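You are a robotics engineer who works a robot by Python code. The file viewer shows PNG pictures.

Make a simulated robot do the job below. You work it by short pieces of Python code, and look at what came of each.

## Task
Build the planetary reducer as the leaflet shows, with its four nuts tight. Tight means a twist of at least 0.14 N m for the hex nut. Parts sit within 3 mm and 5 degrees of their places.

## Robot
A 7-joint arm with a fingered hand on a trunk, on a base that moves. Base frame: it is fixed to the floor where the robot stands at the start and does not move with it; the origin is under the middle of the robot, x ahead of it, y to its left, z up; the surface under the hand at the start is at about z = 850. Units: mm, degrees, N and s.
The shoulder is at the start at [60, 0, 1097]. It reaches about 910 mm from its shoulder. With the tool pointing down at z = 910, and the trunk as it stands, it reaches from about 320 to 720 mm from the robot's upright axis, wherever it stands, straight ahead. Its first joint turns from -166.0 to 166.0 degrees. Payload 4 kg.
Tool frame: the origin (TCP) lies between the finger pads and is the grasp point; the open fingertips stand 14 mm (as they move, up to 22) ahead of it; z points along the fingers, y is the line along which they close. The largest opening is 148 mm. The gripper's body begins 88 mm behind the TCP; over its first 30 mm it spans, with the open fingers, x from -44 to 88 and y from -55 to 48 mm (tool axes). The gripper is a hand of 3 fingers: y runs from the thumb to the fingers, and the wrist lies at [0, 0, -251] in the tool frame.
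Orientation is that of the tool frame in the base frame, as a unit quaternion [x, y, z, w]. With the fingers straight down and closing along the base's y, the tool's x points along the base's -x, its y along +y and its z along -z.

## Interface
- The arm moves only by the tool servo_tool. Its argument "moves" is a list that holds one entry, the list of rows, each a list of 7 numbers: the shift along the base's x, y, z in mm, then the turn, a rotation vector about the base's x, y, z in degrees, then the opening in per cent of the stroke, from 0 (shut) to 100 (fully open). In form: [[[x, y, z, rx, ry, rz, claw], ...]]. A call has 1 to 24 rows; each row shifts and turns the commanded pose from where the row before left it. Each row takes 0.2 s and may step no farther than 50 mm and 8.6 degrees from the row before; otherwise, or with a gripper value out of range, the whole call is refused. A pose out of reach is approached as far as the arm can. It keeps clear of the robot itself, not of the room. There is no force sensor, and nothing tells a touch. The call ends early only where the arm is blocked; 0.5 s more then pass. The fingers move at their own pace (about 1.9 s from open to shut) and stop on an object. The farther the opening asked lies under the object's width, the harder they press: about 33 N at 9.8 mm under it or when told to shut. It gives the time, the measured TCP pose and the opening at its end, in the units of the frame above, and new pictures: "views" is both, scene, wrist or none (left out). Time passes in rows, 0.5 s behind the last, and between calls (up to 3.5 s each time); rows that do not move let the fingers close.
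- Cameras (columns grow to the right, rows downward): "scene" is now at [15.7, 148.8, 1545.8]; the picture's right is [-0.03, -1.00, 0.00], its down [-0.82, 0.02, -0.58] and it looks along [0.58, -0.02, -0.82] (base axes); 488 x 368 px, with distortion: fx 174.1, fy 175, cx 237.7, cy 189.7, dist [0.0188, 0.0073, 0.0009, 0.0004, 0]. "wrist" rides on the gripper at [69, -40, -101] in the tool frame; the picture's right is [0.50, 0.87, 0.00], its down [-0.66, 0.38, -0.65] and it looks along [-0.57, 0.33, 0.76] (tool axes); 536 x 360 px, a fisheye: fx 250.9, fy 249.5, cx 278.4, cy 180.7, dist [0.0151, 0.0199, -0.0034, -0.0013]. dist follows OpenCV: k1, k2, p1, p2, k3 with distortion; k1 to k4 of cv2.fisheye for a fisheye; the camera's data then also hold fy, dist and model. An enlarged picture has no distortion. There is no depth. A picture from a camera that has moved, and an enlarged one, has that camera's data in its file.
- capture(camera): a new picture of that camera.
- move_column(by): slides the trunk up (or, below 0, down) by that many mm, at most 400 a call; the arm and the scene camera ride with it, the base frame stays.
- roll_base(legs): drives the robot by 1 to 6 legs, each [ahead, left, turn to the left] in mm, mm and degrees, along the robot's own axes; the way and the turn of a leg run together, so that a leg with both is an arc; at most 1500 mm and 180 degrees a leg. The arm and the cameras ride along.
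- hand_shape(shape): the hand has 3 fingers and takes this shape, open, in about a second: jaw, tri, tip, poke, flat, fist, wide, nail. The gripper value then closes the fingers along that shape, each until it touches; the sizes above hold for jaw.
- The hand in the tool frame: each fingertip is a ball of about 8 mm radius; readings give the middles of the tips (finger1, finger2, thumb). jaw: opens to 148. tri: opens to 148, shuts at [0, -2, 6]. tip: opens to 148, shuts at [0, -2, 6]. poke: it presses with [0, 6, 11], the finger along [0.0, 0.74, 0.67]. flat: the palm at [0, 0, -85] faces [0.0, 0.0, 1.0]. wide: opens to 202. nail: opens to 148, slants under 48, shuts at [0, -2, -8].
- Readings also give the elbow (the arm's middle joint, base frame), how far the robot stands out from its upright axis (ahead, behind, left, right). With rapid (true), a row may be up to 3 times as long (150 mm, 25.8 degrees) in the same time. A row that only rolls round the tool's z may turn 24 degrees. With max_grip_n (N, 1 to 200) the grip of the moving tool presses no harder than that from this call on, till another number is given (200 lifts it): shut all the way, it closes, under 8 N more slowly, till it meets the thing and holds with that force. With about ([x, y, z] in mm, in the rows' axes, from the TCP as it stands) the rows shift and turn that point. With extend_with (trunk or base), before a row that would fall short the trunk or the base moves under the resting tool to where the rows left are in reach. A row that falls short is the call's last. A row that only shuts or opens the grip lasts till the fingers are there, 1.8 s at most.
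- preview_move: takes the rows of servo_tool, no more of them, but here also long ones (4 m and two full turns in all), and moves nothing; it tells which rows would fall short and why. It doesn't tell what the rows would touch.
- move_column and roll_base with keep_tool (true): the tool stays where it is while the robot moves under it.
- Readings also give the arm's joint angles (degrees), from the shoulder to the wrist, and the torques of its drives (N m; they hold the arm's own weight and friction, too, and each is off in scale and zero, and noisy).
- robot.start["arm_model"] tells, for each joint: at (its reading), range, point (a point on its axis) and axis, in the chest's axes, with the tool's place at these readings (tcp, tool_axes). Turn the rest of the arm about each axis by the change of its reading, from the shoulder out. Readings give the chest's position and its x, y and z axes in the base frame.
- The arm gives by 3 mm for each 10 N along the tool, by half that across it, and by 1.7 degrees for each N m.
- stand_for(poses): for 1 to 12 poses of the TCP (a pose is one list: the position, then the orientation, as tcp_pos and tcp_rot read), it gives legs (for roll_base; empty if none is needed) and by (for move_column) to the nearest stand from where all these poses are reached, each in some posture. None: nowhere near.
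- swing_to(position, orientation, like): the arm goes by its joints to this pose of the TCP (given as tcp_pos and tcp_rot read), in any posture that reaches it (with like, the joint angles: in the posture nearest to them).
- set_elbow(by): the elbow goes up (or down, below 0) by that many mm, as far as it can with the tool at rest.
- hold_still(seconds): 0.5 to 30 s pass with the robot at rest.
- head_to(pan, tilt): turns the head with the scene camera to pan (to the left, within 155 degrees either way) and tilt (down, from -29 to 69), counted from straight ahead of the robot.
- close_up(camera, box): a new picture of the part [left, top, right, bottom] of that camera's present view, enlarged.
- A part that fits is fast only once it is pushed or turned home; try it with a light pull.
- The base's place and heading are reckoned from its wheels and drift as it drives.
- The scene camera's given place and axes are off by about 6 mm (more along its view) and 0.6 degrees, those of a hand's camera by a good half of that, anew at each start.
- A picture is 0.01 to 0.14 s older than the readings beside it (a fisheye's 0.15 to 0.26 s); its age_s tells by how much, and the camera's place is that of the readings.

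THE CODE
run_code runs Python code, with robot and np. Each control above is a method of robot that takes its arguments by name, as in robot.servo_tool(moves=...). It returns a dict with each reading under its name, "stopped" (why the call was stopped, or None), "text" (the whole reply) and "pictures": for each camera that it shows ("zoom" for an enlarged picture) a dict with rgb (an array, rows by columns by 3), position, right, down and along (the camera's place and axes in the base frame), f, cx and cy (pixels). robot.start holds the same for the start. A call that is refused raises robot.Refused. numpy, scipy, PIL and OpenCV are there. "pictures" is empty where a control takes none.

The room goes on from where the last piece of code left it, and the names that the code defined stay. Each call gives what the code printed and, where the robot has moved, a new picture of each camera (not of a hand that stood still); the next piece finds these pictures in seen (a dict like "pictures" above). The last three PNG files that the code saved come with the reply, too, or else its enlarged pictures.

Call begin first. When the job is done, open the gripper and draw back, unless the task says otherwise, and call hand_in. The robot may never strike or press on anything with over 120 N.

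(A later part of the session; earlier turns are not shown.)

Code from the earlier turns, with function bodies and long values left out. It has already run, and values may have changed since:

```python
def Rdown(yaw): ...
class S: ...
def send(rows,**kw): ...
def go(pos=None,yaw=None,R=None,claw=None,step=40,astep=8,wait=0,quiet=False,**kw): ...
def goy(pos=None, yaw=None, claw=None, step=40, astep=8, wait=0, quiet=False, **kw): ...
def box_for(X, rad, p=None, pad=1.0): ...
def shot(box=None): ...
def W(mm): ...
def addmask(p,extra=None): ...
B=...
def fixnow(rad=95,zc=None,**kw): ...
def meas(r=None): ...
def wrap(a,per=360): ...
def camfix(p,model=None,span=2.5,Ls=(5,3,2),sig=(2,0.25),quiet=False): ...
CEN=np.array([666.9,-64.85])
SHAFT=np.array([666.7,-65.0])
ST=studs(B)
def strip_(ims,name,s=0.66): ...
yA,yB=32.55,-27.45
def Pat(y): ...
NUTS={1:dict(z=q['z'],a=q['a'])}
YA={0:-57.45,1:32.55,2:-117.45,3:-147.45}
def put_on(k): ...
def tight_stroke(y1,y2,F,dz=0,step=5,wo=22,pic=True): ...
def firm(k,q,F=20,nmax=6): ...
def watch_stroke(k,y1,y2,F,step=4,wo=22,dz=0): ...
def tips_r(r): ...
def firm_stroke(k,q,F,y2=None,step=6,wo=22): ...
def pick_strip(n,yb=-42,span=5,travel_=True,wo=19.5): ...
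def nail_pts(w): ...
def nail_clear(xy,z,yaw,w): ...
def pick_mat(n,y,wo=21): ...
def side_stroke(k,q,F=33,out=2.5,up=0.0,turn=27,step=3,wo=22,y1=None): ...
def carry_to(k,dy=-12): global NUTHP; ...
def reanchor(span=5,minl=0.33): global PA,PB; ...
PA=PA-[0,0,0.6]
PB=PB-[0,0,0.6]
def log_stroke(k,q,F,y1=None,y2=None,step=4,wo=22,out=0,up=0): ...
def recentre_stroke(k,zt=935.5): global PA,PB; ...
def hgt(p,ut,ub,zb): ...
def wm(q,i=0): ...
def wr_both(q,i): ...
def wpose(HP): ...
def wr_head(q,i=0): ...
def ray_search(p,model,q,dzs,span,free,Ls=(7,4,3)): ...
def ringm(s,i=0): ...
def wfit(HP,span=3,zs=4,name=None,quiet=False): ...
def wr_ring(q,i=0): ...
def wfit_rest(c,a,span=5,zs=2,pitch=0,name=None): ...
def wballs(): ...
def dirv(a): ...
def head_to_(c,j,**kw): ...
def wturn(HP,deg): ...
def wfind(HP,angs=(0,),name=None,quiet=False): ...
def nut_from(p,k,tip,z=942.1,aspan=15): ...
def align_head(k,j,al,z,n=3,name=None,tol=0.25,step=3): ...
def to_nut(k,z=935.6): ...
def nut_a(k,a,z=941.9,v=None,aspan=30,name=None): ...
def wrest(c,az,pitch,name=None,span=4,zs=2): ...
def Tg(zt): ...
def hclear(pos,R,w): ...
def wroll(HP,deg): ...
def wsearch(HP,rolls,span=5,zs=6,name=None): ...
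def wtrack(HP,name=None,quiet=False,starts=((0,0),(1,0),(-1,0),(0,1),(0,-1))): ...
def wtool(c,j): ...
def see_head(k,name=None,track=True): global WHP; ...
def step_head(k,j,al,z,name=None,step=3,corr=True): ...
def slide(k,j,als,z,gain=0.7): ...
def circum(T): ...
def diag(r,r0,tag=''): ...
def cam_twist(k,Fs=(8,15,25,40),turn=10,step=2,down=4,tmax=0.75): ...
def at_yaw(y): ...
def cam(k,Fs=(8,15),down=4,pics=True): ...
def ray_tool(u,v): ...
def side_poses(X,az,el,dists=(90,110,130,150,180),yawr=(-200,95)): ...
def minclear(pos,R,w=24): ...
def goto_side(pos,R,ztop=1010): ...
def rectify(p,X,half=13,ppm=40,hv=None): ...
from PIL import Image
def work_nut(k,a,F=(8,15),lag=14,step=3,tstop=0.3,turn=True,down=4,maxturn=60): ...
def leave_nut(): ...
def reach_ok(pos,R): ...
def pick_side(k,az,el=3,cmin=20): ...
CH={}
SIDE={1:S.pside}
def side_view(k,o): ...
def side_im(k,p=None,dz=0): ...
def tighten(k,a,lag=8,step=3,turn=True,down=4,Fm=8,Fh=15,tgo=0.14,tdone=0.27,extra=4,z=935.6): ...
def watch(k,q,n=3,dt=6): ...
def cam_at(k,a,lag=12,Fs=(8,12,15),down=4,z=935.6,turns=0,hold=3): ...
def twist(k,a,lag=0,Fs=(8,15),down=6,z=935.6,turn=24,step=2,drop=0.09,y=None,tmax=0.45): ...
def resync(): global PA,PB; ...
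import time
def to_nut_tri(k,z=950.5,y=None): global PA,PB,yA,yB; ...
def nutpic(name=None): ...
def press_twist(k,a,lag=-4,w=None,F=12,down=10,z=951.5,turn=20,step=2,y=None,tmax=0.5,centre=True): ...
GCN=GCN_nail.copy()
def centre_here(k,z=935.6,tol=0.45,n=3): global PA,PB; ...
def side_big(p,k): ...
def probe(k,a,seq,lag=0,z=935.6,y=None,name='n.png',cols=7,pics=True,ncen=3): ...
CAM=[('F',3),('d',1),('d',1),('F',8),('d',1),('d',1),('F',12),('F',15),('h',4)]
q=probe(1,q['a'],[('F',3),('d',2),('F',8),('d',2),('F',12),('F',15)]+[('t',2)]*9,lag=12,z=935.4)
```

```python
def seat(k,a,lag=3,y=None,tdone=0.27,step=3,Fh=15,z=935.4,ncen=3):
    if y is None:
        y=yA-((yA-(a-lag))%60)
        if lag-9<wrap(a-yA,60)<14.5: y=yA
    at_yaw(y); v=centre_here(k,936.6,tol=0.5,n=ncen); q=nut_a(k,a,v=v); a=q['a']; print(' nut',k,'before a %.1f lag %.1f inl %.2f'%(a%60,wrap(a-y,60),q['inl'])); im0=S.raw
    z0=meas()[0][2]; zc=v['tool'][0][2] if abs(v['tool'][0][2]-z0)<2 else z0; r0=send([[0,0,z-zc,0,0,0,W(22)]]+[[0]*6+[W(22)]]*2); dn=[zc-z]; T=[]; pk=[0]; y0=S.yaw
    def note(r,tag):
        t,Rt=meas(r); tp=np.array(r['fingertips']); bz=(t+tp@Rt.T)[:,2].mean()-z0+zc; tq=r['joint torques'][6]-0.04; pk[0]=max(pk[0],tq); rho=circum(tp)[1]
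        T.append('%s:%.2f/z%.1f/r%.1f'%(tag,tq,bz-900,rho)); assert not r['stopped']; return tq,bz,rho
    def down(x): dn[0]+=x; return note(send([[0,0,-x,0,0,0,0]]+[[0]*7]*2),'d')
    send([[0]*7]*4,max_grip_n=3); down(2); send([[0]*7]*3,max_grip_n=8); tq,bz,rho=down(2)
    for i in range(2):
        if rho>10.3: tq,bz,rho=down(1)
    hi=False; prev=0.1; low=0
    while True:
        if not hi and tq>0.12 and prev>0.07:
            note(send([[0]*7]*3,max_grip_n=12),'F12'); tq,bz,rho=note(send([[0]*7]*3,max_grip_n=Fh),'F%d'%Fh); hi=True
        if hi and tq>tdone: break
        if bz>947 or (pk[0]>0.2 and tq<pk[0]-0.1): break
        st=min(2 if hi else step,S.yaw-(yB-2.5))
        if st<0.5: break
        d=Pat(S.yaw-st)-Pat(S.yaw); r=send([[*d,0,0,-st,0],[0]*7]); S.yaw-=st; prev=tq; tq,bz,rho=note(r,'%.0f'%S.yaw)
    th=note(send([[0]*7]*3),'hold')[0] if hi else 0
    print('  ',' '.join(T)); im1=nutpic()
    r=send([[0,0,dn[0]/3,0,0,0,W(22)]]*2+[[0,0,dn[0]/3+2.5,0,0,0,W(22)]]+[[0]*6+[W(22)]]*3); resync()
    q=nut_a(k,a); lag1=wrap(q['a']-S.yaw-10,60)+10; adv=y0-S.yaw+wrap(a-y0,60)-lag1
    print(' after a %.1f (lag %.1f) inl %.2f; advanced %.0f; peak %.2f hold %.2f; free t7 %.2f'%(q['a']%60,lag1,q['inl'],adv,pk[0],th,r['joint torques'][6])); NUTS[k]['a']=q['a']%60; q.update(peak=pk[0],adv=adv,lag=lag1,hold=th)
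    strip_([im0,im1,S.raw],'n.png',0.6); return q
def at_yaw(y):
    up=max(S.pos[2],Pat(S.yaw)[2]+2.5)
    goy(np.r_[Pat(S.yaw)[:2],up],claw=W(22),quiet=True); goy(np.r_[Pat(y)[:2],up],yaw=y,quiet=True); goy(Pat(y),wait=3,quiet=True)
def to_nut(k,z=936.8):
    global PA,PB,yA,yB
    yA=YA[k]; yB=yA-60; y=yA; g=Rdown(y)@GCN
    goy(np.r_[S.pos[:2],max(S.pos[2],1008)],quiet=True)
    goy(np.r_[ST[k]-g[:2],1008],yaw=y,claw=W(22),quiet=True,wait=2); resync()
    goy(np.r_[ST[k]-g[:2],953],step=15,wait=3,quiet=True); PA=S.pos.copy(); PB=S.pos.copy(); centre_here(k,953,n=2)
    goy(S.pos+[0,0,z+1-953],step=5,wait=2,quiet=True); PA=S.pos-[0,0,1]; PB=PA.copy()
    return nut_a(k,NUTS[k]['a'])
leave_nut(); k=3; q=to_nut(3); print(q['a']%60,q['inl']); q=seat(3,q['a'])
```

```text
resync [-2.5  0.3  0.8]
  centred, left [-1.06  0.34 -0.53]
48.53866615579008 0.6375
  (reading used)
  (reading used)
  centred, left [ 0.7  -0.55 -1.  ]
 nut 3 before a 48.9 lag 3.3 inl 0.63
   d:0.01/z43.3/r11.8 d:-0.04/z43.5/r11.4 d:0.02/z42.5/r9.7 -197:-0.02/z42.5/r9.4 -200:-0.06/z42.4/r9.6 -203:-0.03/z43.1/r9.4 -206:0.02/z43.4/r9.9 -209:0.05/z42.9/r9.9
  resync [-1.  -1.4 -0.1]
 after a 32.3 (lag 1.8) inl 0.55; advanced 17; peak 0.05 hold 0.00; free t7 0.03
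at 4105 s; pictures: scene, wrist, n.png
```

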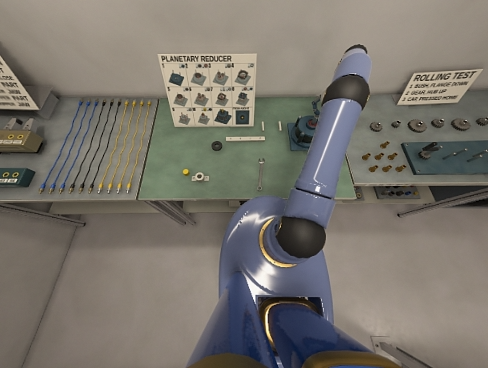

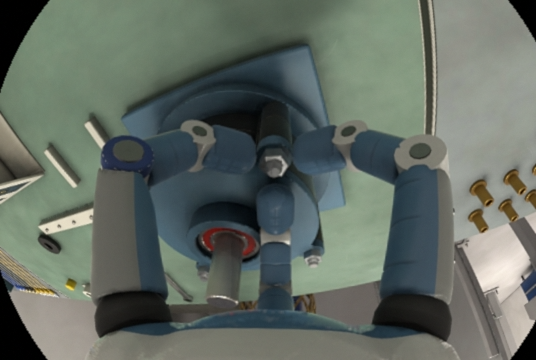

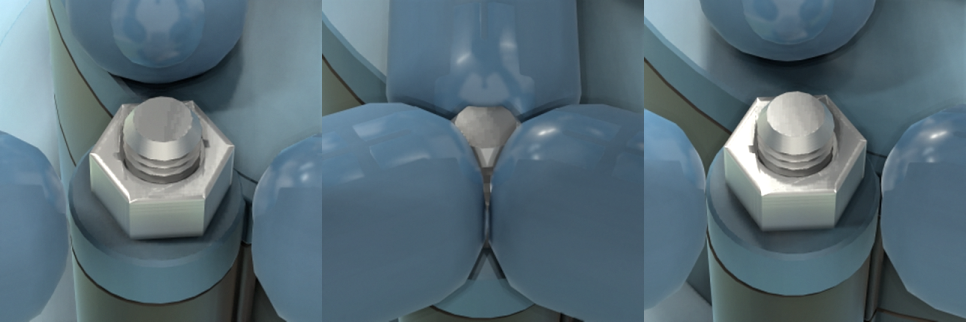

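```python
for i in range(2):
    q=seat(3,q['a'])
    if q['peak']>0.15: break
```

```text
centred, left [-0.42  0.17  0.29]
 nut 3 before a 32.9 lag 0.4 inl 0.64
   d:-0.01/z43.9/r11.8 d:0.04/z44.2/r11.5 d:0.05/z45.0/r10.6 d:-0.03/z44.9/r9.4 -150:-0.04/z44.9/r9.4 -153:0.06/z44.8/r9.4 -156:0.01/z45.1/r9.3 -159:0.03/z45.1/r9.3 -162:-0.02/z45.0/r9.3 -165:0.00/z42.8/r8.8 -168:0.04/z42.8/r8.8 -171:-0.03/z44.3/r8.8 -174:-0.07/z44.0/r9.6 -177:-0.03/z44.3/r9.2 -180:0.05/z44.7/r9.1 -183:0.06/z44.5/r8.8 -186:0.00/z44.2/r9.4 -189:0.01/z44.2/r9.4 -192:0.03/z44.2/r9.4 -195:-0.07/z44.3/r9.4 -198:-0.08/z44.4/r8.8 -201:-0.06/z44.3/r9.3 -204:0.06/z43.8/r9.3 -207:0.06/z44.0/r9.6 -210:0.07/z44.0/r9.6
  resync [-0.7 -1.3  1.4]
 after a 47.3 (lag 17.3) inl 0.50; advanced 46; peak 0.07 hold 0.00; free t7 0.02
  (reading used)
  (reading used)
  centred, left [0.54 0.24 0.3 ]
 nut 3 before a 52.0 lag 7.6 inl 0.54
   d:0.03/z44.5/r11.8 d:-0.06/z43.6/r8.9 -199:-0.07/z43.6/r8.9 -202:-0.08/z43.6/r8.9 -205:0.02/z43.7/r8.9 -208:0.01/z43.8/r8.9 -210:0.03/z43.7/r8.9
 after a 38.8 (lag 8.7) inl 0.54; advanced 13; peak 0.03 hold 0.00; free t7 0.05
at 4145 s; pictures: scene, wrist, n.png
```

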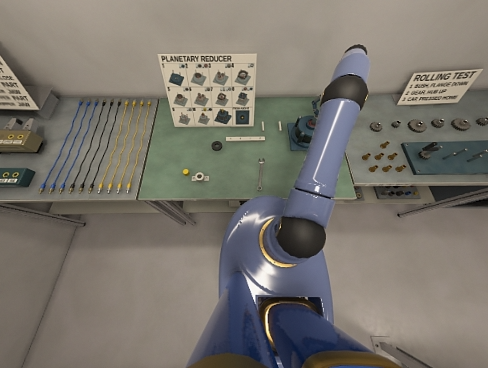

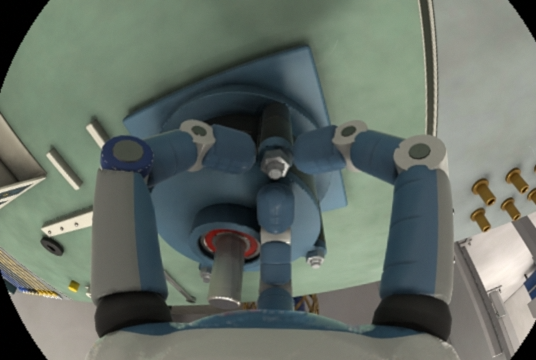

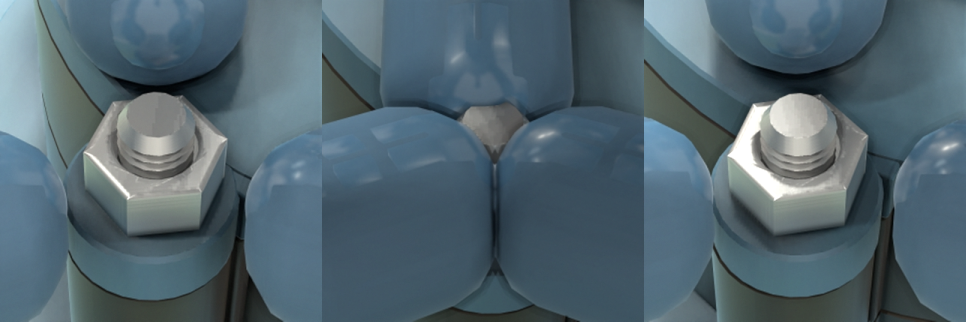

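```python
q=probe(3,q['a'],CAM+[('t',1.5),('t',1.5),('h',2)],y=yA-((yA-(q['a']-11.5))%60),z=935.5)
```

```text
centred, left [-0.22 -0.29 -0.12]
 before a 38.8 lag 11.5 inl 0.56
   F3:0.02/z45.5/r11.7/1N d1:0.02/z45.4/r11.7/5N d1:0.06/z43.6/r11.9/1N F8:0.07/z42.0/r9.7/-4N d1:0.12/z42.8/r9.0/-2N d1:0.15/z42.6/r9.3/1N F12:0.18/z42.6/r8.8/2N F15:0.18/z42.5/r8.9/1N hold:0.20/z42.5/r8.9/2N -154:0.22/z42.5/r8.9/1N -156:0.21/z42.6/r9.1/0N hold:0.22/z42.6/r9.1/0N
  resync [-1.2 -0.3  1.1]
 after a 42.3 (lag 18.0) inl 0.68; advanced -3; peak 0.22 0.00; free t7 0.02
at 4162 s; pictures: scene, wrist, n.png
```

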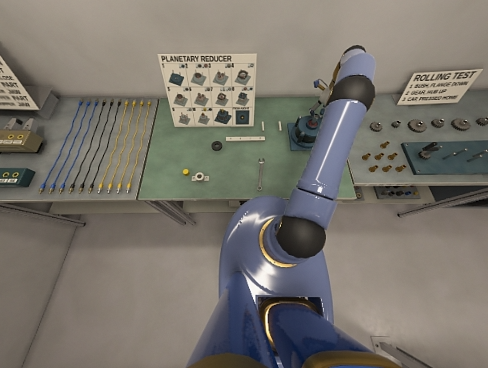

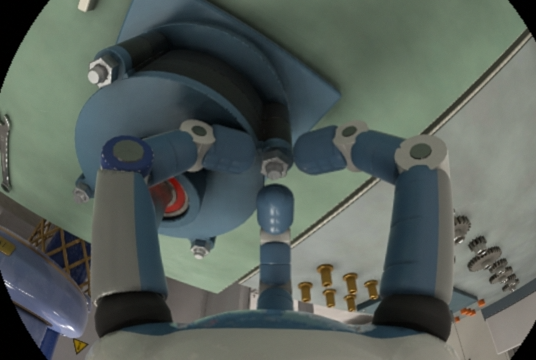

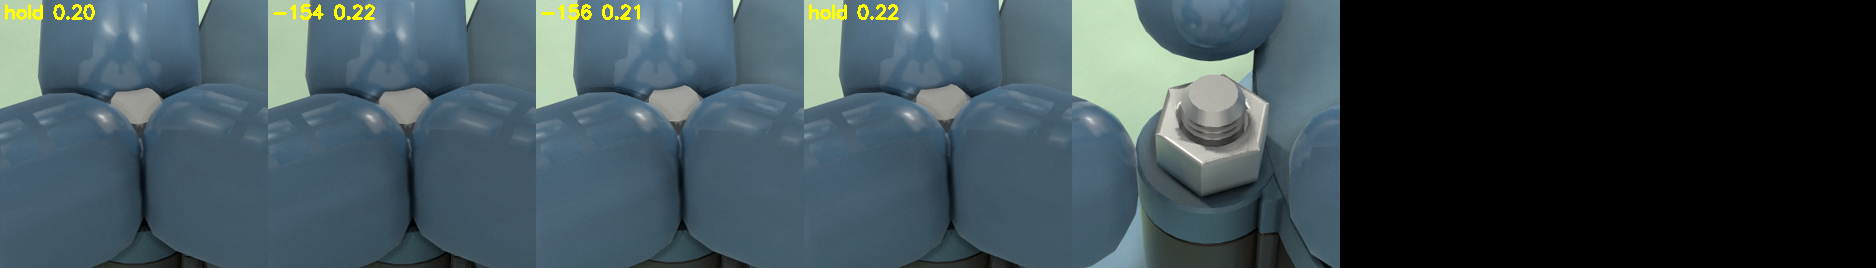

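```python
leave_nut(); k=0; q=to_nut(0); print(q['a']%60,q['inl'])
for i in range(3):
    q=seat(0,q['a'])
    if q['peak']>0.15 or q['lag']>7: break
```

```text
resync [ 1.1  2.3 -1.5]
  centred, left [-0.76 -0.02 -0.35]
33.37372445758719 0.225
  centred, left [-0.03  0.13  0.23]
 nut 0 before a 30.9 lag 0.5 inl 0.77
   d:0.00/z43.3/r11.9 d:0.02/z43.4/r11.8 d:0.00/z43.6/r9.6 -93:0.08/z43.5/r9.6 -96:0.10/z43.5/r9.6 -99:0.02/z43.3/r9.6 -102:0.06/z43.3/r9.6 -105:0.00/z43.0/r8.6 -108:-0.07/z42.9/r9.0 -111:0.00/z42.9/r9.0 -114:0.01/z43.0/r9.0 -117:0.03/z43.0/r9.0 -120:0.07/z43.1/r9.0
 after a 5.6 (lag 5.2) inl 0.69; advanced 25; peak 0.10 hold 0.00; free t7 0.05
  centred, left [-0.45  0.27  0.26]
 nut 0 before a 5.5 lag 2.9 inl 0.40
   d:0.04/z43.4/r11.3 d:0.02/z43.6/r11.7 d:-0.08/z43.5/r8.7 -60:0.05/z43.9/r8.9 -63:0.06/z43.7/r8.9 -66:0.10/z43.7/r8.9 -69:0.03/z43.9/r9.6 -72:0.04/z43.7/r9.4 -75:0.09/z43.7/r9.4 -78:0.07/z42.4/r9.3 -81:0.10/z42.4/r9.3 -84:0.10/z42.6/r9.7 -87:0.16/z42.9/r9.7 F12:0.16/z44.2/r9.2 F15:0.26/z43.8/r8.7 -89:0.33/z43.5/r8.8 hold:0.23/z43.5/r8.8
  resync [1.3 2.8 0.3]
 after a 39.3 (lag 8.8) inl 0.74; advanced 26; peak 0.33 hold 0.23; free t7 0.03
at 4209 s; pictures: scene, wrist, n.png
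```

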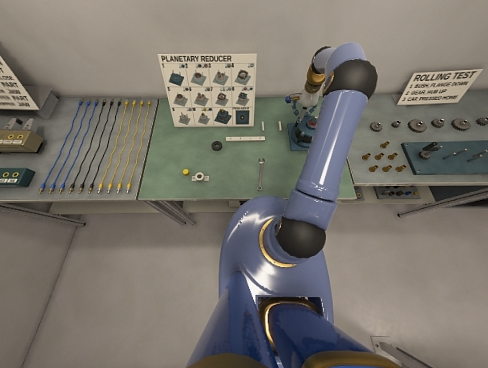

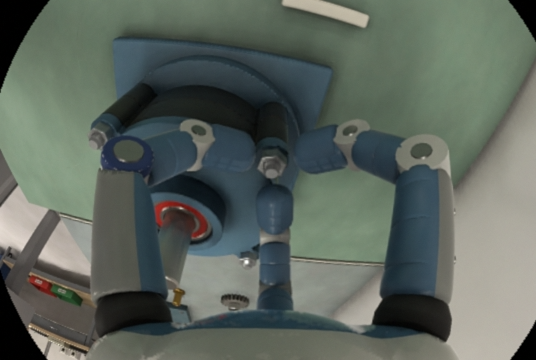

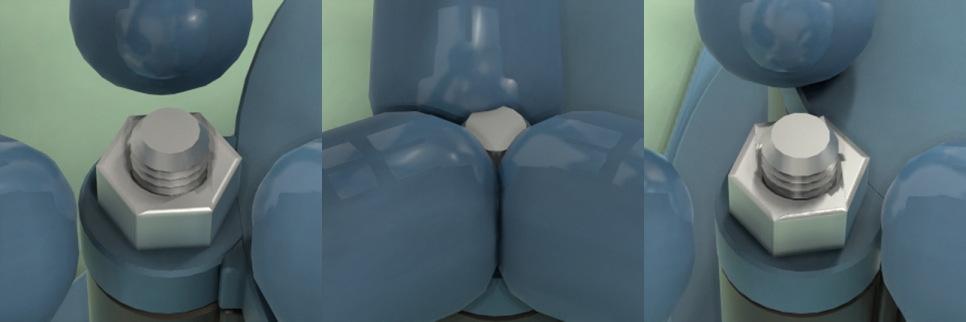

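```python
leave_nut(); resync()
CH[1]=pick_side(1,232,el=2); CH[2]=pick_side(2,175,el=2); CH[0]=pick_side(0,150,el=2); 
SIDE_old=dict(SIDE)
for k in (0,1,2,3):
    side_view(k,CH[k]); resync()
def side_im2(k,p=None):
    im,d,r,u=rectify(p or SIDE[k],np.r_[ST[k],940.],11,36,11); return np.clip(im*1.25,0,255).astype(np.uint8)
ims=[side_im2(k) for k in (0,1,2,3)]
Image.fromarray(np.vstack([np.hstack(ims[:2]),np.hstack(ims[2:])])).save('s.png')
```

```text
resync [ 0.1 -1.6  0.2]
t=4217 cmd [694.59  94.58 883.76] yaw -9.5 | err [-1.18 -0.43  0.44] [ 0.56 -0.12 -0.48] | w 22.2 | stop None
t=4228 cmd [505.71 -20.78 889.99] yaw 71.6 | err [-0.3  -1.06 -0.29] [ 0.34  0.61 -0.58] | w 22.2 | stop None
t=4240 cmd [ 577.92 -203.5   886.42] yaw -82.8 | err [ 0.18 -0.85 -0.62] [-0.2  -0.82 -0.67] | w 22.2 | stop None
  resync [-0.9 -0.2 -1.3]
t=4251 cmd [ 746.86 -175.49  890.79] yaw 32.8 | err [-0.85  0.75 -0.59] [ 0.27  0.   -0.53] | w 22.2 | stop None
  resync [-2.2  0.8 -0.1]
at 4255 s; pictures: scene, wrist, s.png
```

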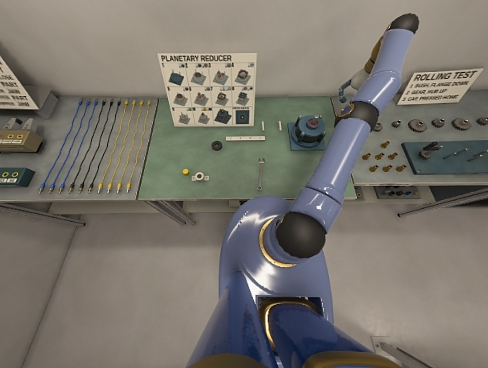

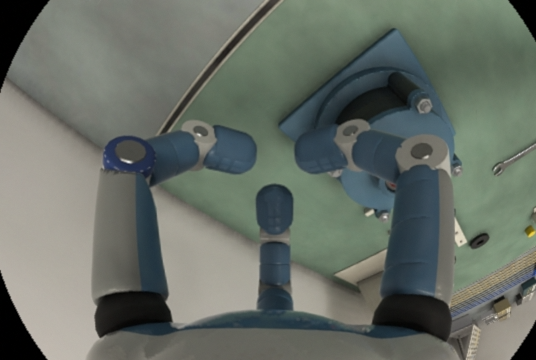

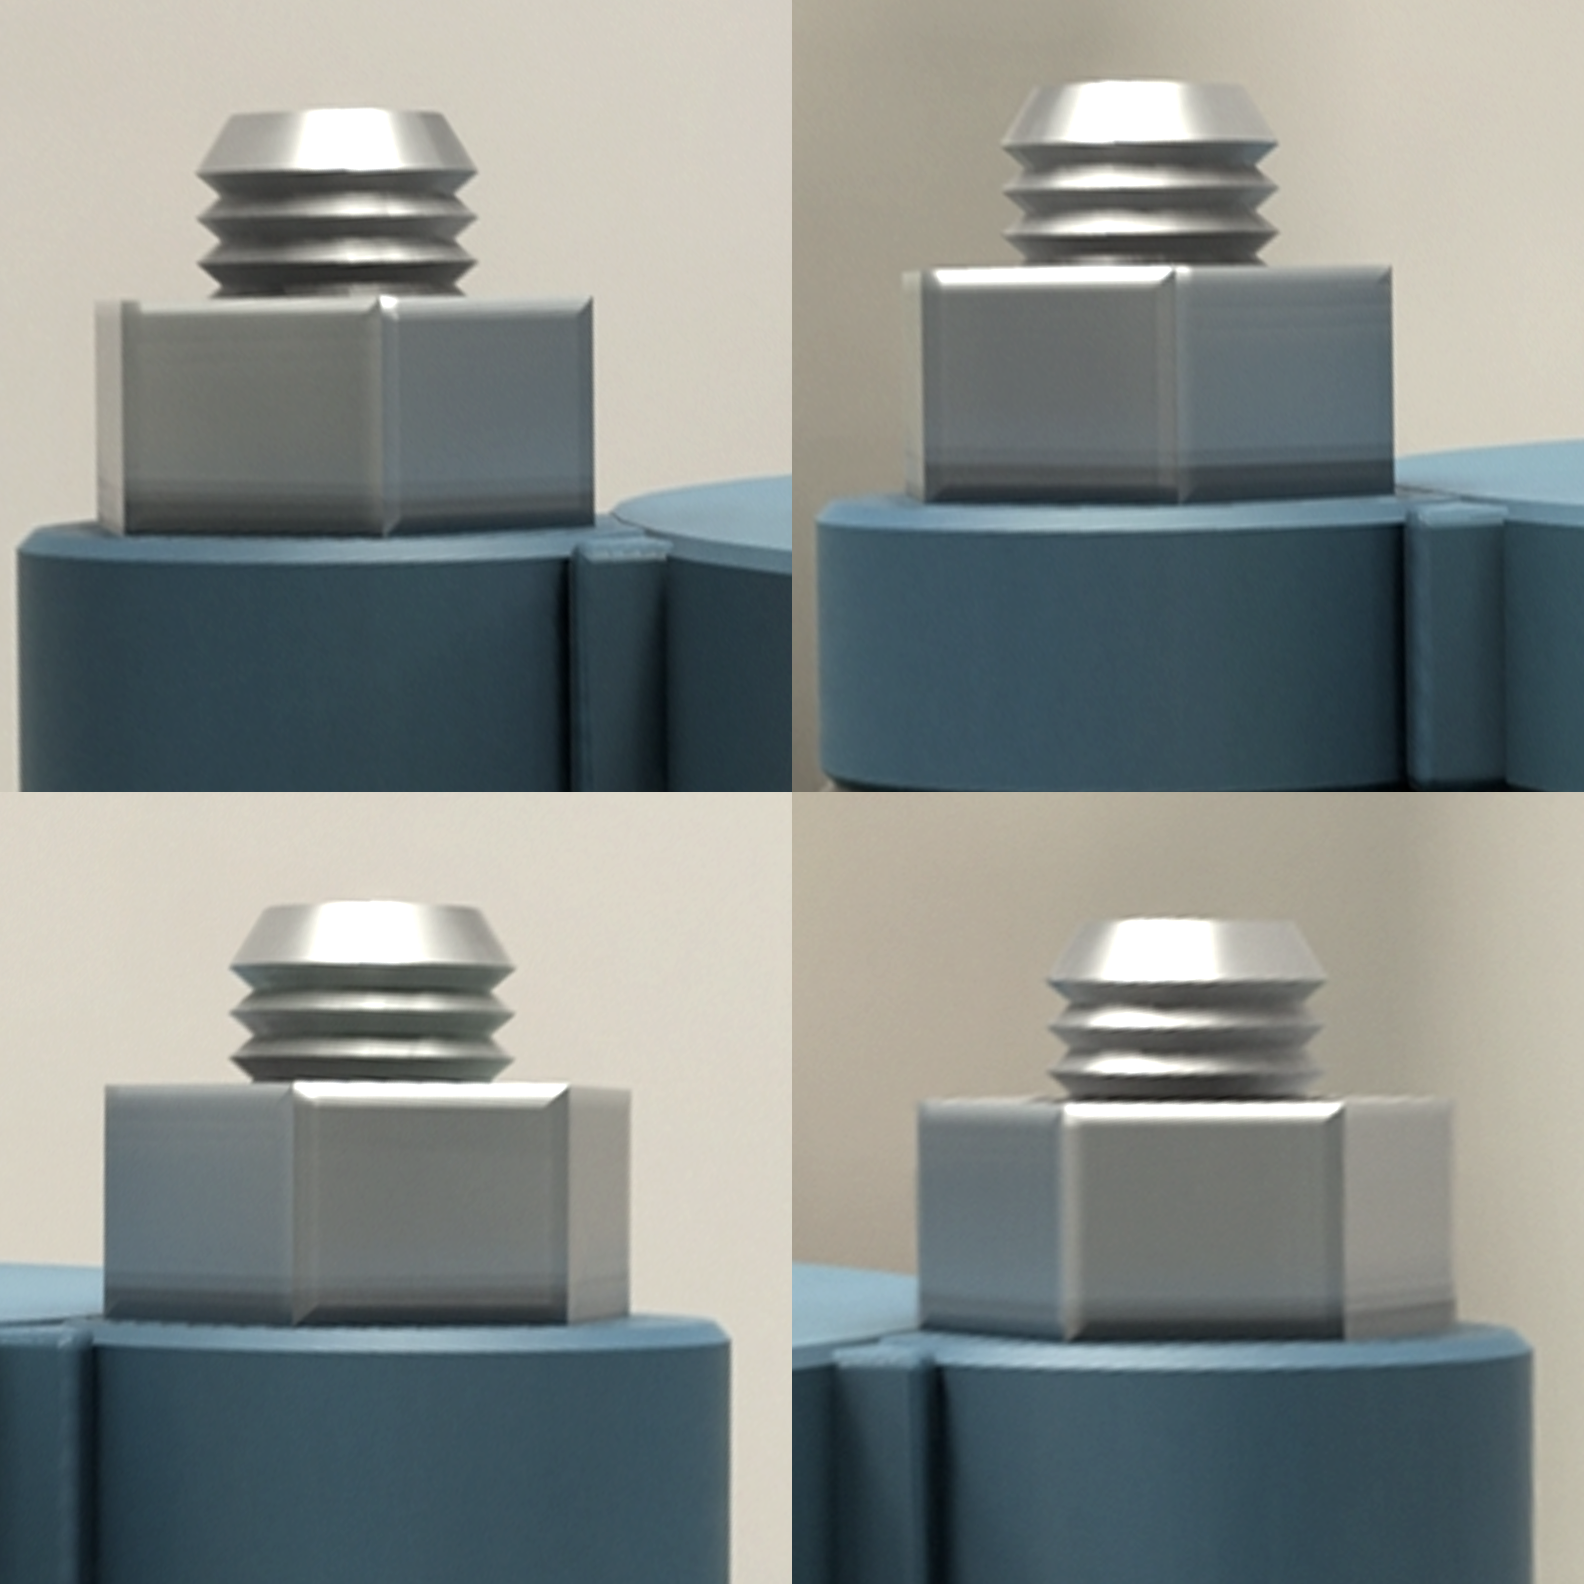

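```python
def survey(name='n.png',z=1030,move=True):
    if move:
        goy(np.r_[S.pos[:2],max(S.pos[2],1012)],quiet=True); y=-12.45
        goy(np.r_[CEN[:2]+4*dirv(17.55)[:2],z],yaw=y,claw=W(45),quiet=True,wait=4); resync()
    v=fixnow(quiet=True,zc=905,span=3.5); out={}; ims=[]
    for k in range(4):
        q=nut_a(k,NUTS[k]['a'],v=v,z=942.2); out[k]=round(float(q['a']%60),1); ims.append(S.im[::2,::2]); NUTS[k]['inl']=q['inl']; NUTS[k]['a']=out[k]
    print(' t=%.0f'%S.last['clock'],out,'inl',[round(NUTS[k]['inl'],2) for k in range(4)],'fix %.2f'%v['q_'][0])
    if name: strip_(ims,name,1.4)
    return out
NUTS[1]['a']=58.7; NUTS[3]['a']=49.6; NUTS[2]['a']=39.7
survey()
```

```text
resync [ 1.2 -1.   0.7]
 t=4258 {0: 54.3, 1: 59.0, 2: 38.9, 3: 14.5} inl [0.0, 0.78, 0.74, 0.06] fix 0.52
at 4258 s; pictures: scene, wrist, n.png
```

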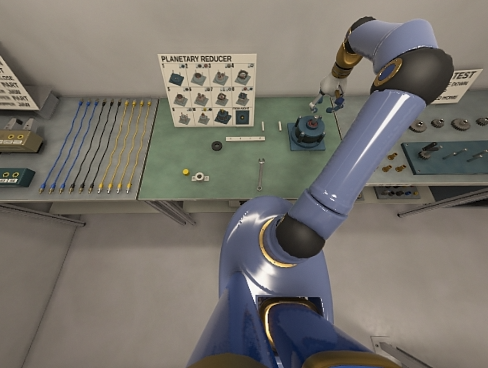

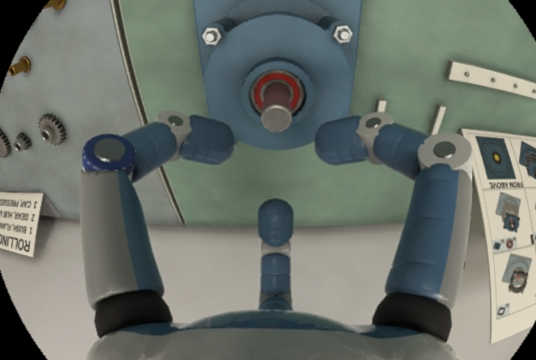

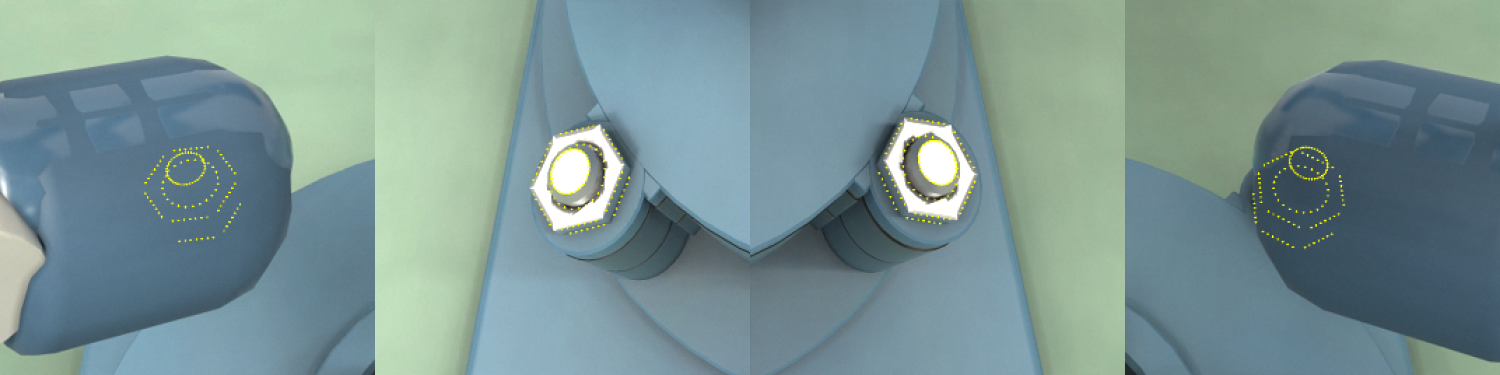

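```python
def survey(name='n.png',z=1032,move=True):
    if move:
        goy(np.r_[S.pos[:2],max(S.pos[2],1012)],quiet=True); y=-12.45
        goy(np.r_[CEN[:2]+4*dirv(17.55)[:2],z],yaw=y,quiet=True); goy(claw=W(110),quiet=True,wait=7); resync()
    v=fixnow(quiet=True,zc=905,span=3.5); out={}; ims=[]
    for k in range(4):
        q=nut_a(k,NUTS[k]['a'],v=v,z=942.2); out[k]=round(float(q['a']%60),1); ims.append(S.im[::2,::2]); NUTS[k]['inl']=q['inl']
        if q['inl']>0.3: NUTS[k]['a']=out[k]
    print(' t=%.0f'%S.last['clock'],out,'inl',[round(float(NUTS[k]['inl']),2) for k in range(4)],'fix %.2f'%v['q_'][0])
    if name: strip_(ims,name,1.4)
    return out
NUTS[0]['a']=39; NUTS[3]['a']=49.6
survey(); S.last=robot.hold_still(seconds=30); survey(move=False)
```

```text
t=4261 {0: 38.9, 1: 59.1, 2: 39.0, 3: 48.3} inl [0.65, 0.79, 0.74, 0.69] fix 0.70
 t=4291 {0: 38.9, 1: 59.0, 2: 38.8, 3: 48.3} inl [0.65, 0.79, 0.75, 0.62] fix 0.72
at 4291 s; pictures: scene, wrist, n.png
```

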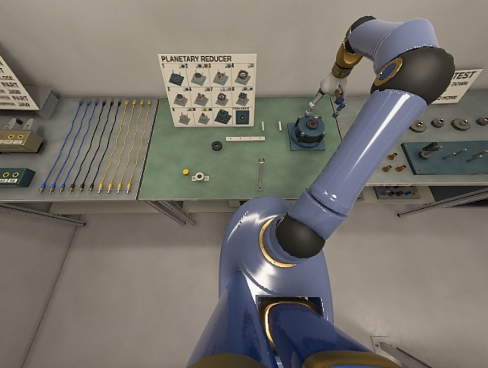

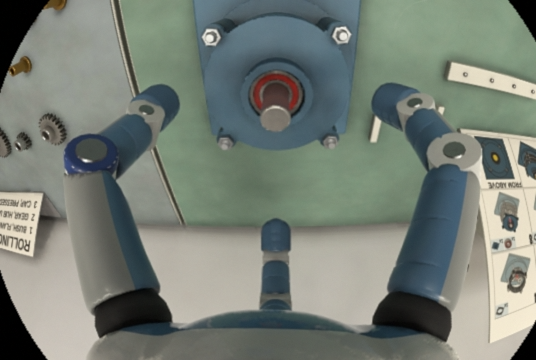

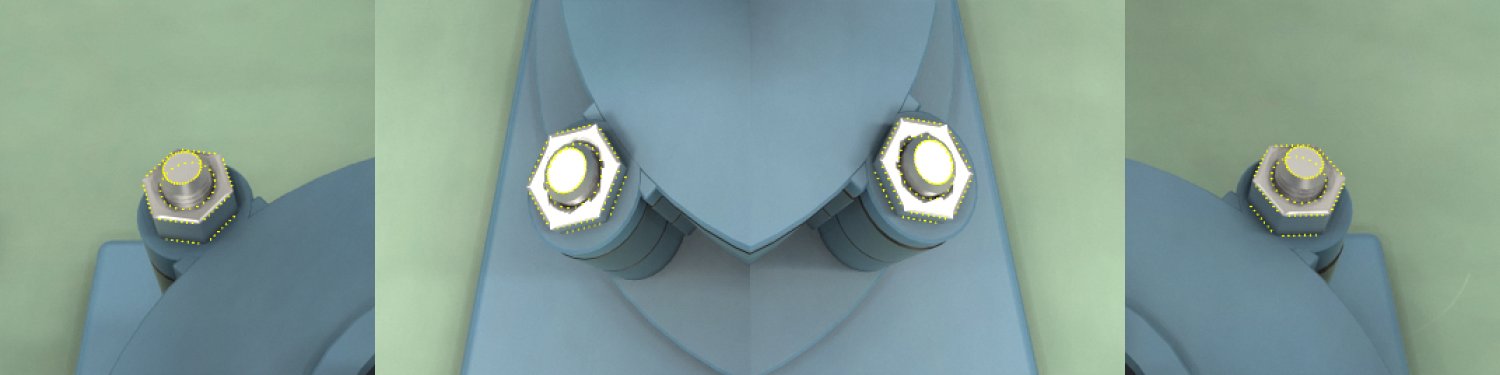

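```python
k=1; q=to_nut(1); print(q['a']%60,q['inl'])
for i in range(3):
    q=seat(1,q['a'],tdone=0.3)
    if q['peak']>0.2: break
```

```text
centred, left [-0.57  0.1  -0.02]
58.67149265602163 0.5125
  (reading used)
  (reading used)
  (reading used)
  centred, left [-0.46  2.33 -0.8 ]
 nut 1 before a 59.1 lag 3.5 inl 0.56
   d:0.06/z41.8/r12.0 d:0.12/z41.6/r9.4 -7:0.16/z41.9/r9.8 F12:0.19/z41.9/r9.2 F15:0.24/z42.2/r9.3 -9:0.30/z42.1/r9.7 hold:0.28/z42.1/r8.8
  resync [ 0.6  1.5 -1.1]
 after a 59.8 (lag 9.2) inl 0.54; advanced -1; peak 0.30 hold 0.28; free t7 0.02
at 4314 s; pictures: scene, wrist, n.png
```

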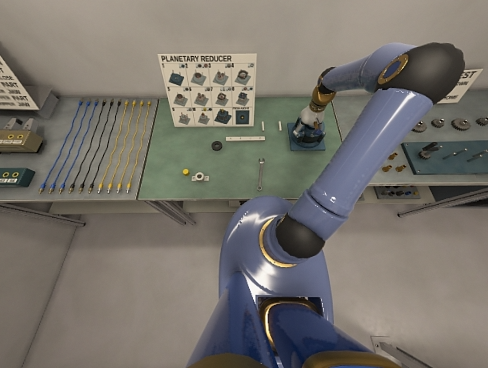

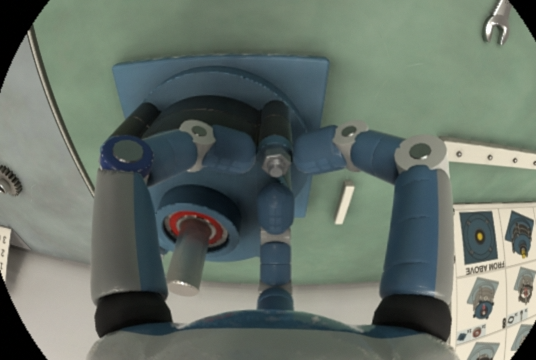

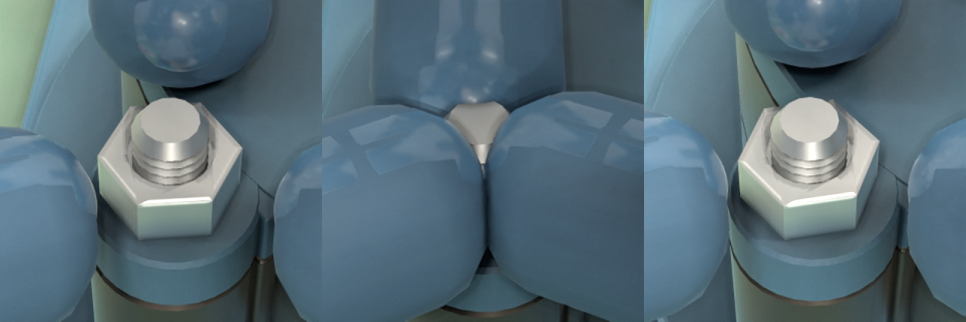

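```python
print(S.pos, S.yaw, meas()[0]-S.pos)
q=probe(1,NUTS[1]['a'],[('F',3),('d',1),('d',1),('F',8),('d',1),('F',12),('F',15)]+[('t',2.5)]*7,lag=11,z=935.9)
```

```text
[607.7  -33.55 938.8 ] -9.328507343978373 [0. 0. 0.]
  (reading used)
  (reading used)
  (reading used)
  centred, left [-0.39  0.5   1.3 ]
 before a 0.3 lag 11.5 inl 0.46
   F3:-0.01/z46.4/r11.3/4N d1:0.02/z45.6/r11.8/4N d1:-0.02/z45.5/r11.3/3N F8:0.00/z44.8/r11.0/5N d1:0.04/z44.1/r9.2/-0N F12:0.11/z43.9/r8.9/-0N F15:0.09/z44.7/r9.2/1N -14:0.12/z44.7/r8.9/3N -16:0.10/z44.7/r8.6/2N -19:0.09/z44.5/r9.0/1N -21:0.07/z44.3/r9.5/-1N -24:0.13/z44.4/r9.2/2N -26:0.20/z44.0/r9.0/4N -29:0.21/z44.1/r8.9/2N
  resync [-0.4 -1.   1.3]
 after a 43.4 (lag 12.0) inl 0.51; advanced 17; peak 0.21 -0.02; free t7 0.01
at 4332 s; pictures: scene, wrist, n.png
```

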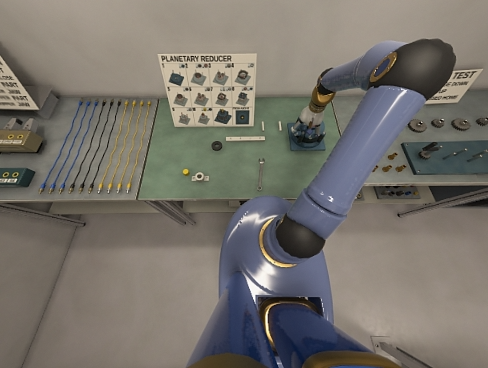

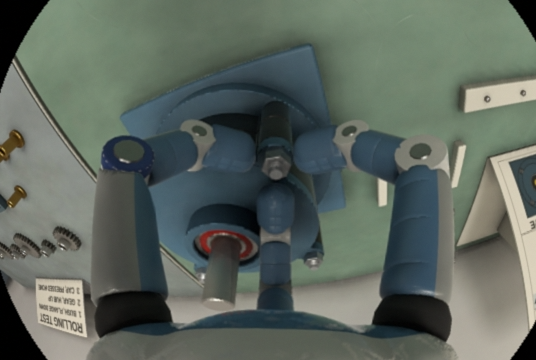

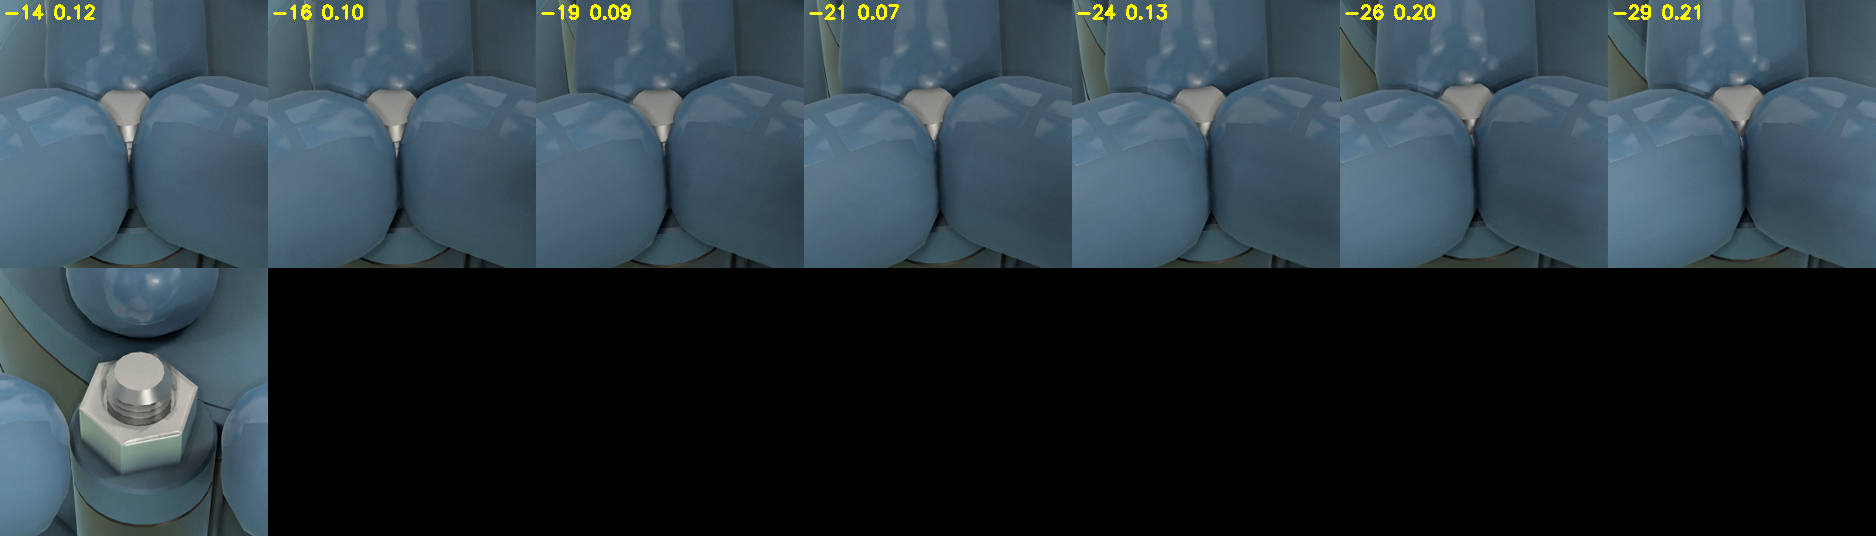

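```python
RIDE2=[('F',3),('d',1),('F',8),('F',15),('d',3)]
def finish_nut(k,q,ride=True,maxn=5):
    # run down to a stop, try to press past it, then twist hard
    for i in range(maxn):
        if ride:
            q=probe(k,q['a'],RIDE2+[('t',2.5)]*6,lag=-1,z=935.7,pics=False,ncen=2)
            a0=q['a']; free=q['lag']<5
        else: free=False
        if not free: break
        print('  still free'); q=seat(k,q['a'],ncen=2)
        while q['lag']<5 and q['peak']<0.15: q=seat(k,q['a'],ncen=2)
    return q
t_=time.time()
q=finish_nut(1,q)
y=yA-((yA-(q['a']-11.5))%60); y=yA if 7<wrap(q['a']-yA,60)<14.5 else y
q=probe(1,q['a'],CAM,y=y,z=935.7,ncen=2); print(time.time()-t_)
```

```text
centred, left [-0.7   0.75 -0.02]
 before a 43.4 lag -0.9 inl 0.56
   F3:-0.02/z43.3/r11.9/0N d1:-0.02/z42.9/r11.0/4N F8:-0.04/z42.8/r11.0/3N F15:-0.02/z44.9/r10.4/9N d3:0.01/z45.6/r10.2/14N -18:0.06/z45.7/r10.8/16N -21:0.08/z45.3/r10.7/15N -23:0.00/z47.9/r9.0/19N -26:0.03/z48.2/r8.8/15N -28:0.02/z48.1/r8.8/17N -30:0.06/z48.2/r8.8/17N
 after a 43.3 (lag 13.3) inl 0.54; advanced 0; peak 0.08 -0.04; free t7 0.04
  centred, left [-0.02  0.36  0.21]
 before a 43.8 lag 11.3 inl 0.46
   F3:-0.05/z45.1/r10.6/6N d1:0.09/z44.3/r11.0/5N d1:0.15/z44.4/r9.7/5N F8:0.13/z44.6/r9.4/4N d1:0.13/z43.1/r9.2/4N d1:0.13/z42.6/r9.2/5N F12:0.11/z43.8/r9.5/5N F15:0.03/z44.1/r9.5/6N hold:0.09/z44.7/r10.0/11N
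 after a 45.2 (lag 12.6) inl 0.46; advanced -1; peak 0.15 -0.05; free t7 0.04
619.2850148677826
at 4364 s; pictures: scene, wrist, n.png
```

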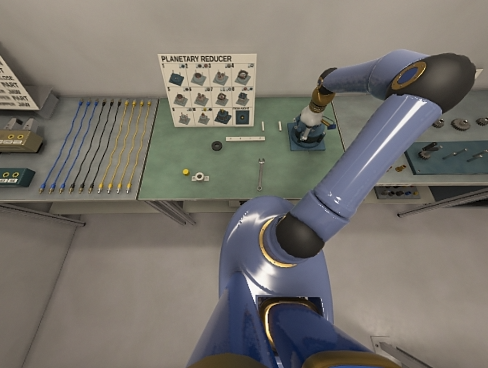

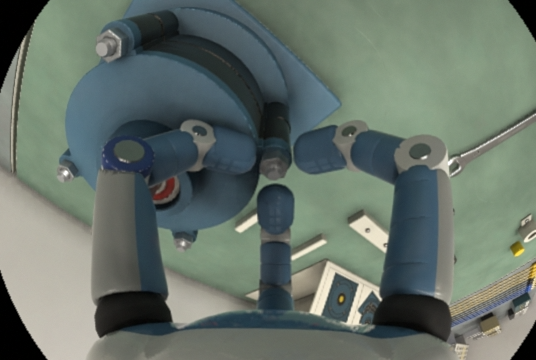

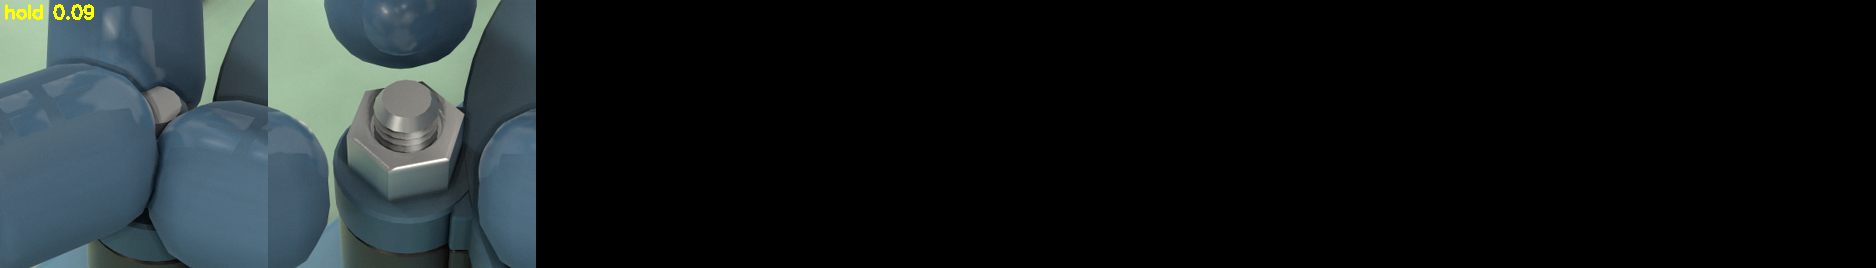

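```python
t_=time.time()
def quickcam(z=935.3,down=5,turn=(1.5,)):
    dz=z-meas()[0][2]; T=[]
    def n(r,tag): T.append('%s:%.2f/r%.1f'%(tag,r['joint torques'][6]-0.04,circum(np.array(r['fingertips']))[1])); return r['joint torques'][6]-0.04
    send([[0,0,dz,0,0,0,W(22)]]); n(send([[0]*7]*3+[[0,0,-down/4,0,0,0,0]]*2+[[0]*7],max_grip_n=3),'F3')
    n(send([[0]*7]*2+[[0,0,-down/4,0,0,0,0]]*2+[[0]*7],max_grip_n=8),'F8'); tq=n(send([[0]*7]*3,max_grip_n=13),'F13')
    for x in turn:
        if tq>0.25: break
        r=send([[0,0,0,0,0,-x,0],[0]*7]); S.yaw-=x; tq=n(r,'t')
    send([[0]*6+[W(22)],[0,0,down,0,0,0,W(22)],[0,0,8-dz,0,0,0,W(22)]]); print('  ',' '.join(T)); return tq
print(meas()[0],S.pos); quickcam(); print('cam',time.time()-t_,S.last['clock']); t_=time.time()
p=shot(box_for([B['x'],B['y'],905],95)); print('shot',time.time()-t_); t_=time.time()
addmask(p,None); v=camfix(p,quiet=True); print('camfix',time.time()-t_); t_=time.time()
q=nut_a(1,44,v=v,aspan=8); print('nut_a',time.time()-t_,q['a']%60,q['inl'])
```

```text
[605.7  -33.65 937.2 ] [606.9  -32.85 936.7 ]
   F3:0.09/r9.7 F8:0.16/r8.8 F13:0.28/r8.9
cam 162.47214436531067 4370.0
shot 1.965226411819458
camfix 1.9575834274291992
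nut_a 2.349856376647949 43.12869323620329 0.6091954022988506
at 4370 s; pictures: scene, wrist, 5434_zoom.png, 5435_zoom.png
```

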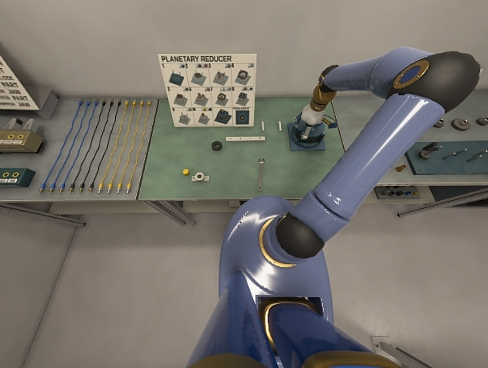

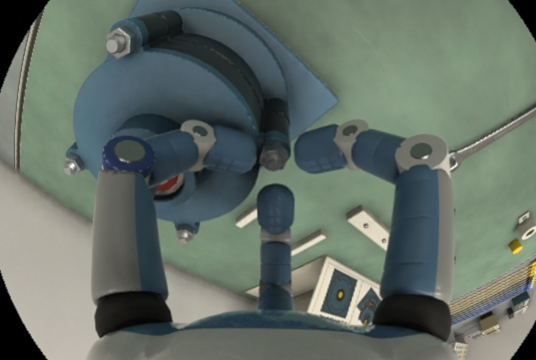

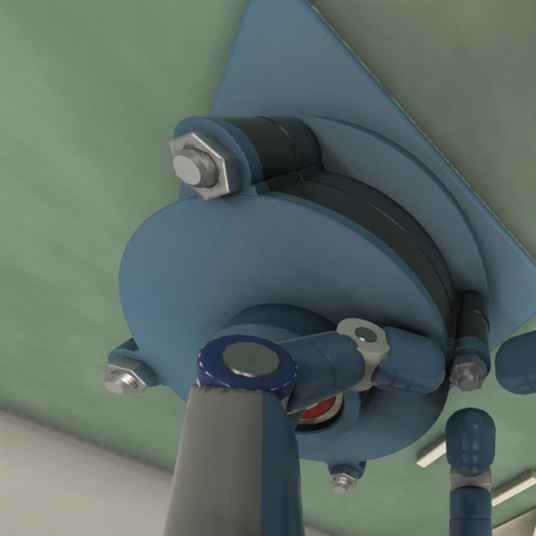

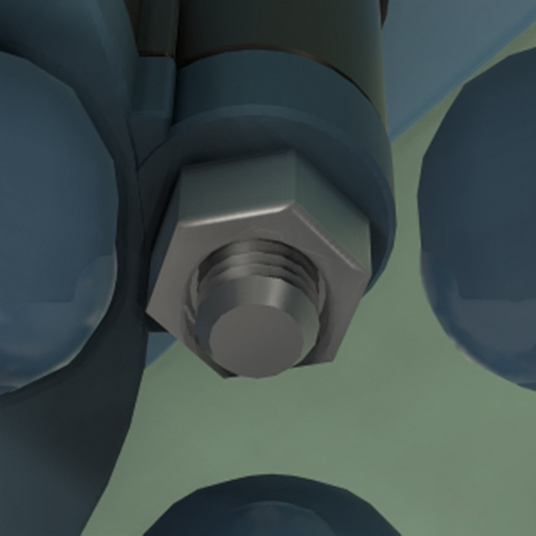

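```python
t_=time.time()
def line_rows(d,claw,step=48):
    n=int(max(1,np.ceil(np.linalg.norm(d)/step))); return [[*(np.asarray(d,float)/n),0,0,0,claw]]*n
def roll_rows(dy,claw):
    n=int(np.ceil(abs(dy)/23.5)); return [[0,0,0,0,0,dy/n,claw]]*n if n else []
def travel(xyz,yaw,claw,zt,wait=1):
    p=S.pos.copy(); rows=[]; zt=max(zt,p[2])
    if zt>p[2]+0.5: rows+=line_rows([0,0,zt-p[2]],S.claw)
    rows+=line_rows([xyz[0]-p[0],xyz[1]-p[1],0],claw)+roll_rows(yaw-S.yaw,claw)
    if abs(xyz[2]-zt)>0.5: rows+=[[0]*6+[claw]]+line_rows([0,0,xyz[2]-zt],claw,32)
    r=send(rows+[[0]*6+[claw]]*wait); S.yaw=yaw; assert not r['stopped']; S.pos=meas()[0].copy() if np.linalg.norm(meas()[0]-S.pos)>1.6 else S.pos; return r
def nut_err(k,z):
    d=meas()[0]-S.pos
    if np.linalg.norm(d)>1.6: S.pos=S.pos+d
    v=fixnow(quiet=True,zc=905,span=3); t,Rt=v['tool']
    if v['q_'][0]<0.36 or np.linalg.norm(t-meas()[0])>2.8: t,Rt=meas(); print('  (reading)')
    return np.array([*(ST[k]-(t+Rt@GCN)[:2]),z-t[2]]),v
def quick_nut(k,y,turn,z=935.3,down=5,zt=1008):
    g=Rdown(y)@GCN; travel(np.r_[ST[k]-g[:2],951],y,W(22),zt)
    e,v=nut_err(k,937.5); assert np.linalg.norm(e[:2])<4; q=nut_a(k,NUTS[k]['a'],v=v); lag=wrap(q['a']-y,60); print(' nut',k,'a %.1f lag %.1f'%(q['a']%60,lag),np.round(e,1))
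    if not (-8<lag<17): return q
    send([[e[0],e[1],e[2]/2,0,0,0,W(22)],[0,0,e[2]/2,0,0,0,W(22)],[0]*6+[W(22)]])
    e,v=nut_err(k,z); print('  err',np.round(e,1)); assert np.linalg.norm(e[:2])<3; T=[]
    def n(r,tag): T.append('%s:%.2f/r%.1f'%(tag,r['joint torques'][6]-0.04,circum(np.array(r['fingertips']))[1])); return r['joint torques'][6]-0.04
    send([[e[0],e[1],0,0,0,0,W(22)],[0,0,e[2],0,0,0,W(22)]]+[[0]*7]*3+[[0,0,-down/4,0,0,0,0]]*2,max_grip_n=3)
    n(send([[0]*7]+[[0,0,-down/4,0,0,0,0]]*2+[[0,0,0,0,0,-turn[0],0]],max_grip_n=8),'F8'); S.yaw-=turn[0]; tq=n(send([[0]*7]*2,max_grip_n=13),'F13')
    for x in turn[1:]:
        if tq>0.25: break
        r=send([[0,0,0,0,0,-x,0]]); S.yaw-=x; tq=n(r,'%.0f'%S.yaw)
    send([[0]*6+[W(22)],[0,0,down,0,0,0,W(22)],[0,0,10,0,0,0,W(22)]]); print('  ',' '.join(T))
    e,v=nut_err(k,z); q=nut_a(k,S.yaw+10,v=v); NUTS[k]['a']=q['a']%60; print('  after a %.1f lag %.1f inl %.2f'%(q['a']%60,wrap(q['a']-S.yaw,60),q['inl'])); return q
NUTS[1]['a']=43.1
q=quick_nut(3,YA[3],(3,2,2,1.5)); print(time.time()-t_)
print(SHAFT); strip_([S.im],'n.png',0.6)
```

```text
nut 3 a 9.6 lag -23.0 [  0.2   1.  -13.7]
12.234854698181152
[666.7 -65. ]
at 4374 s; pictures: scene, wrist, n.png
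```

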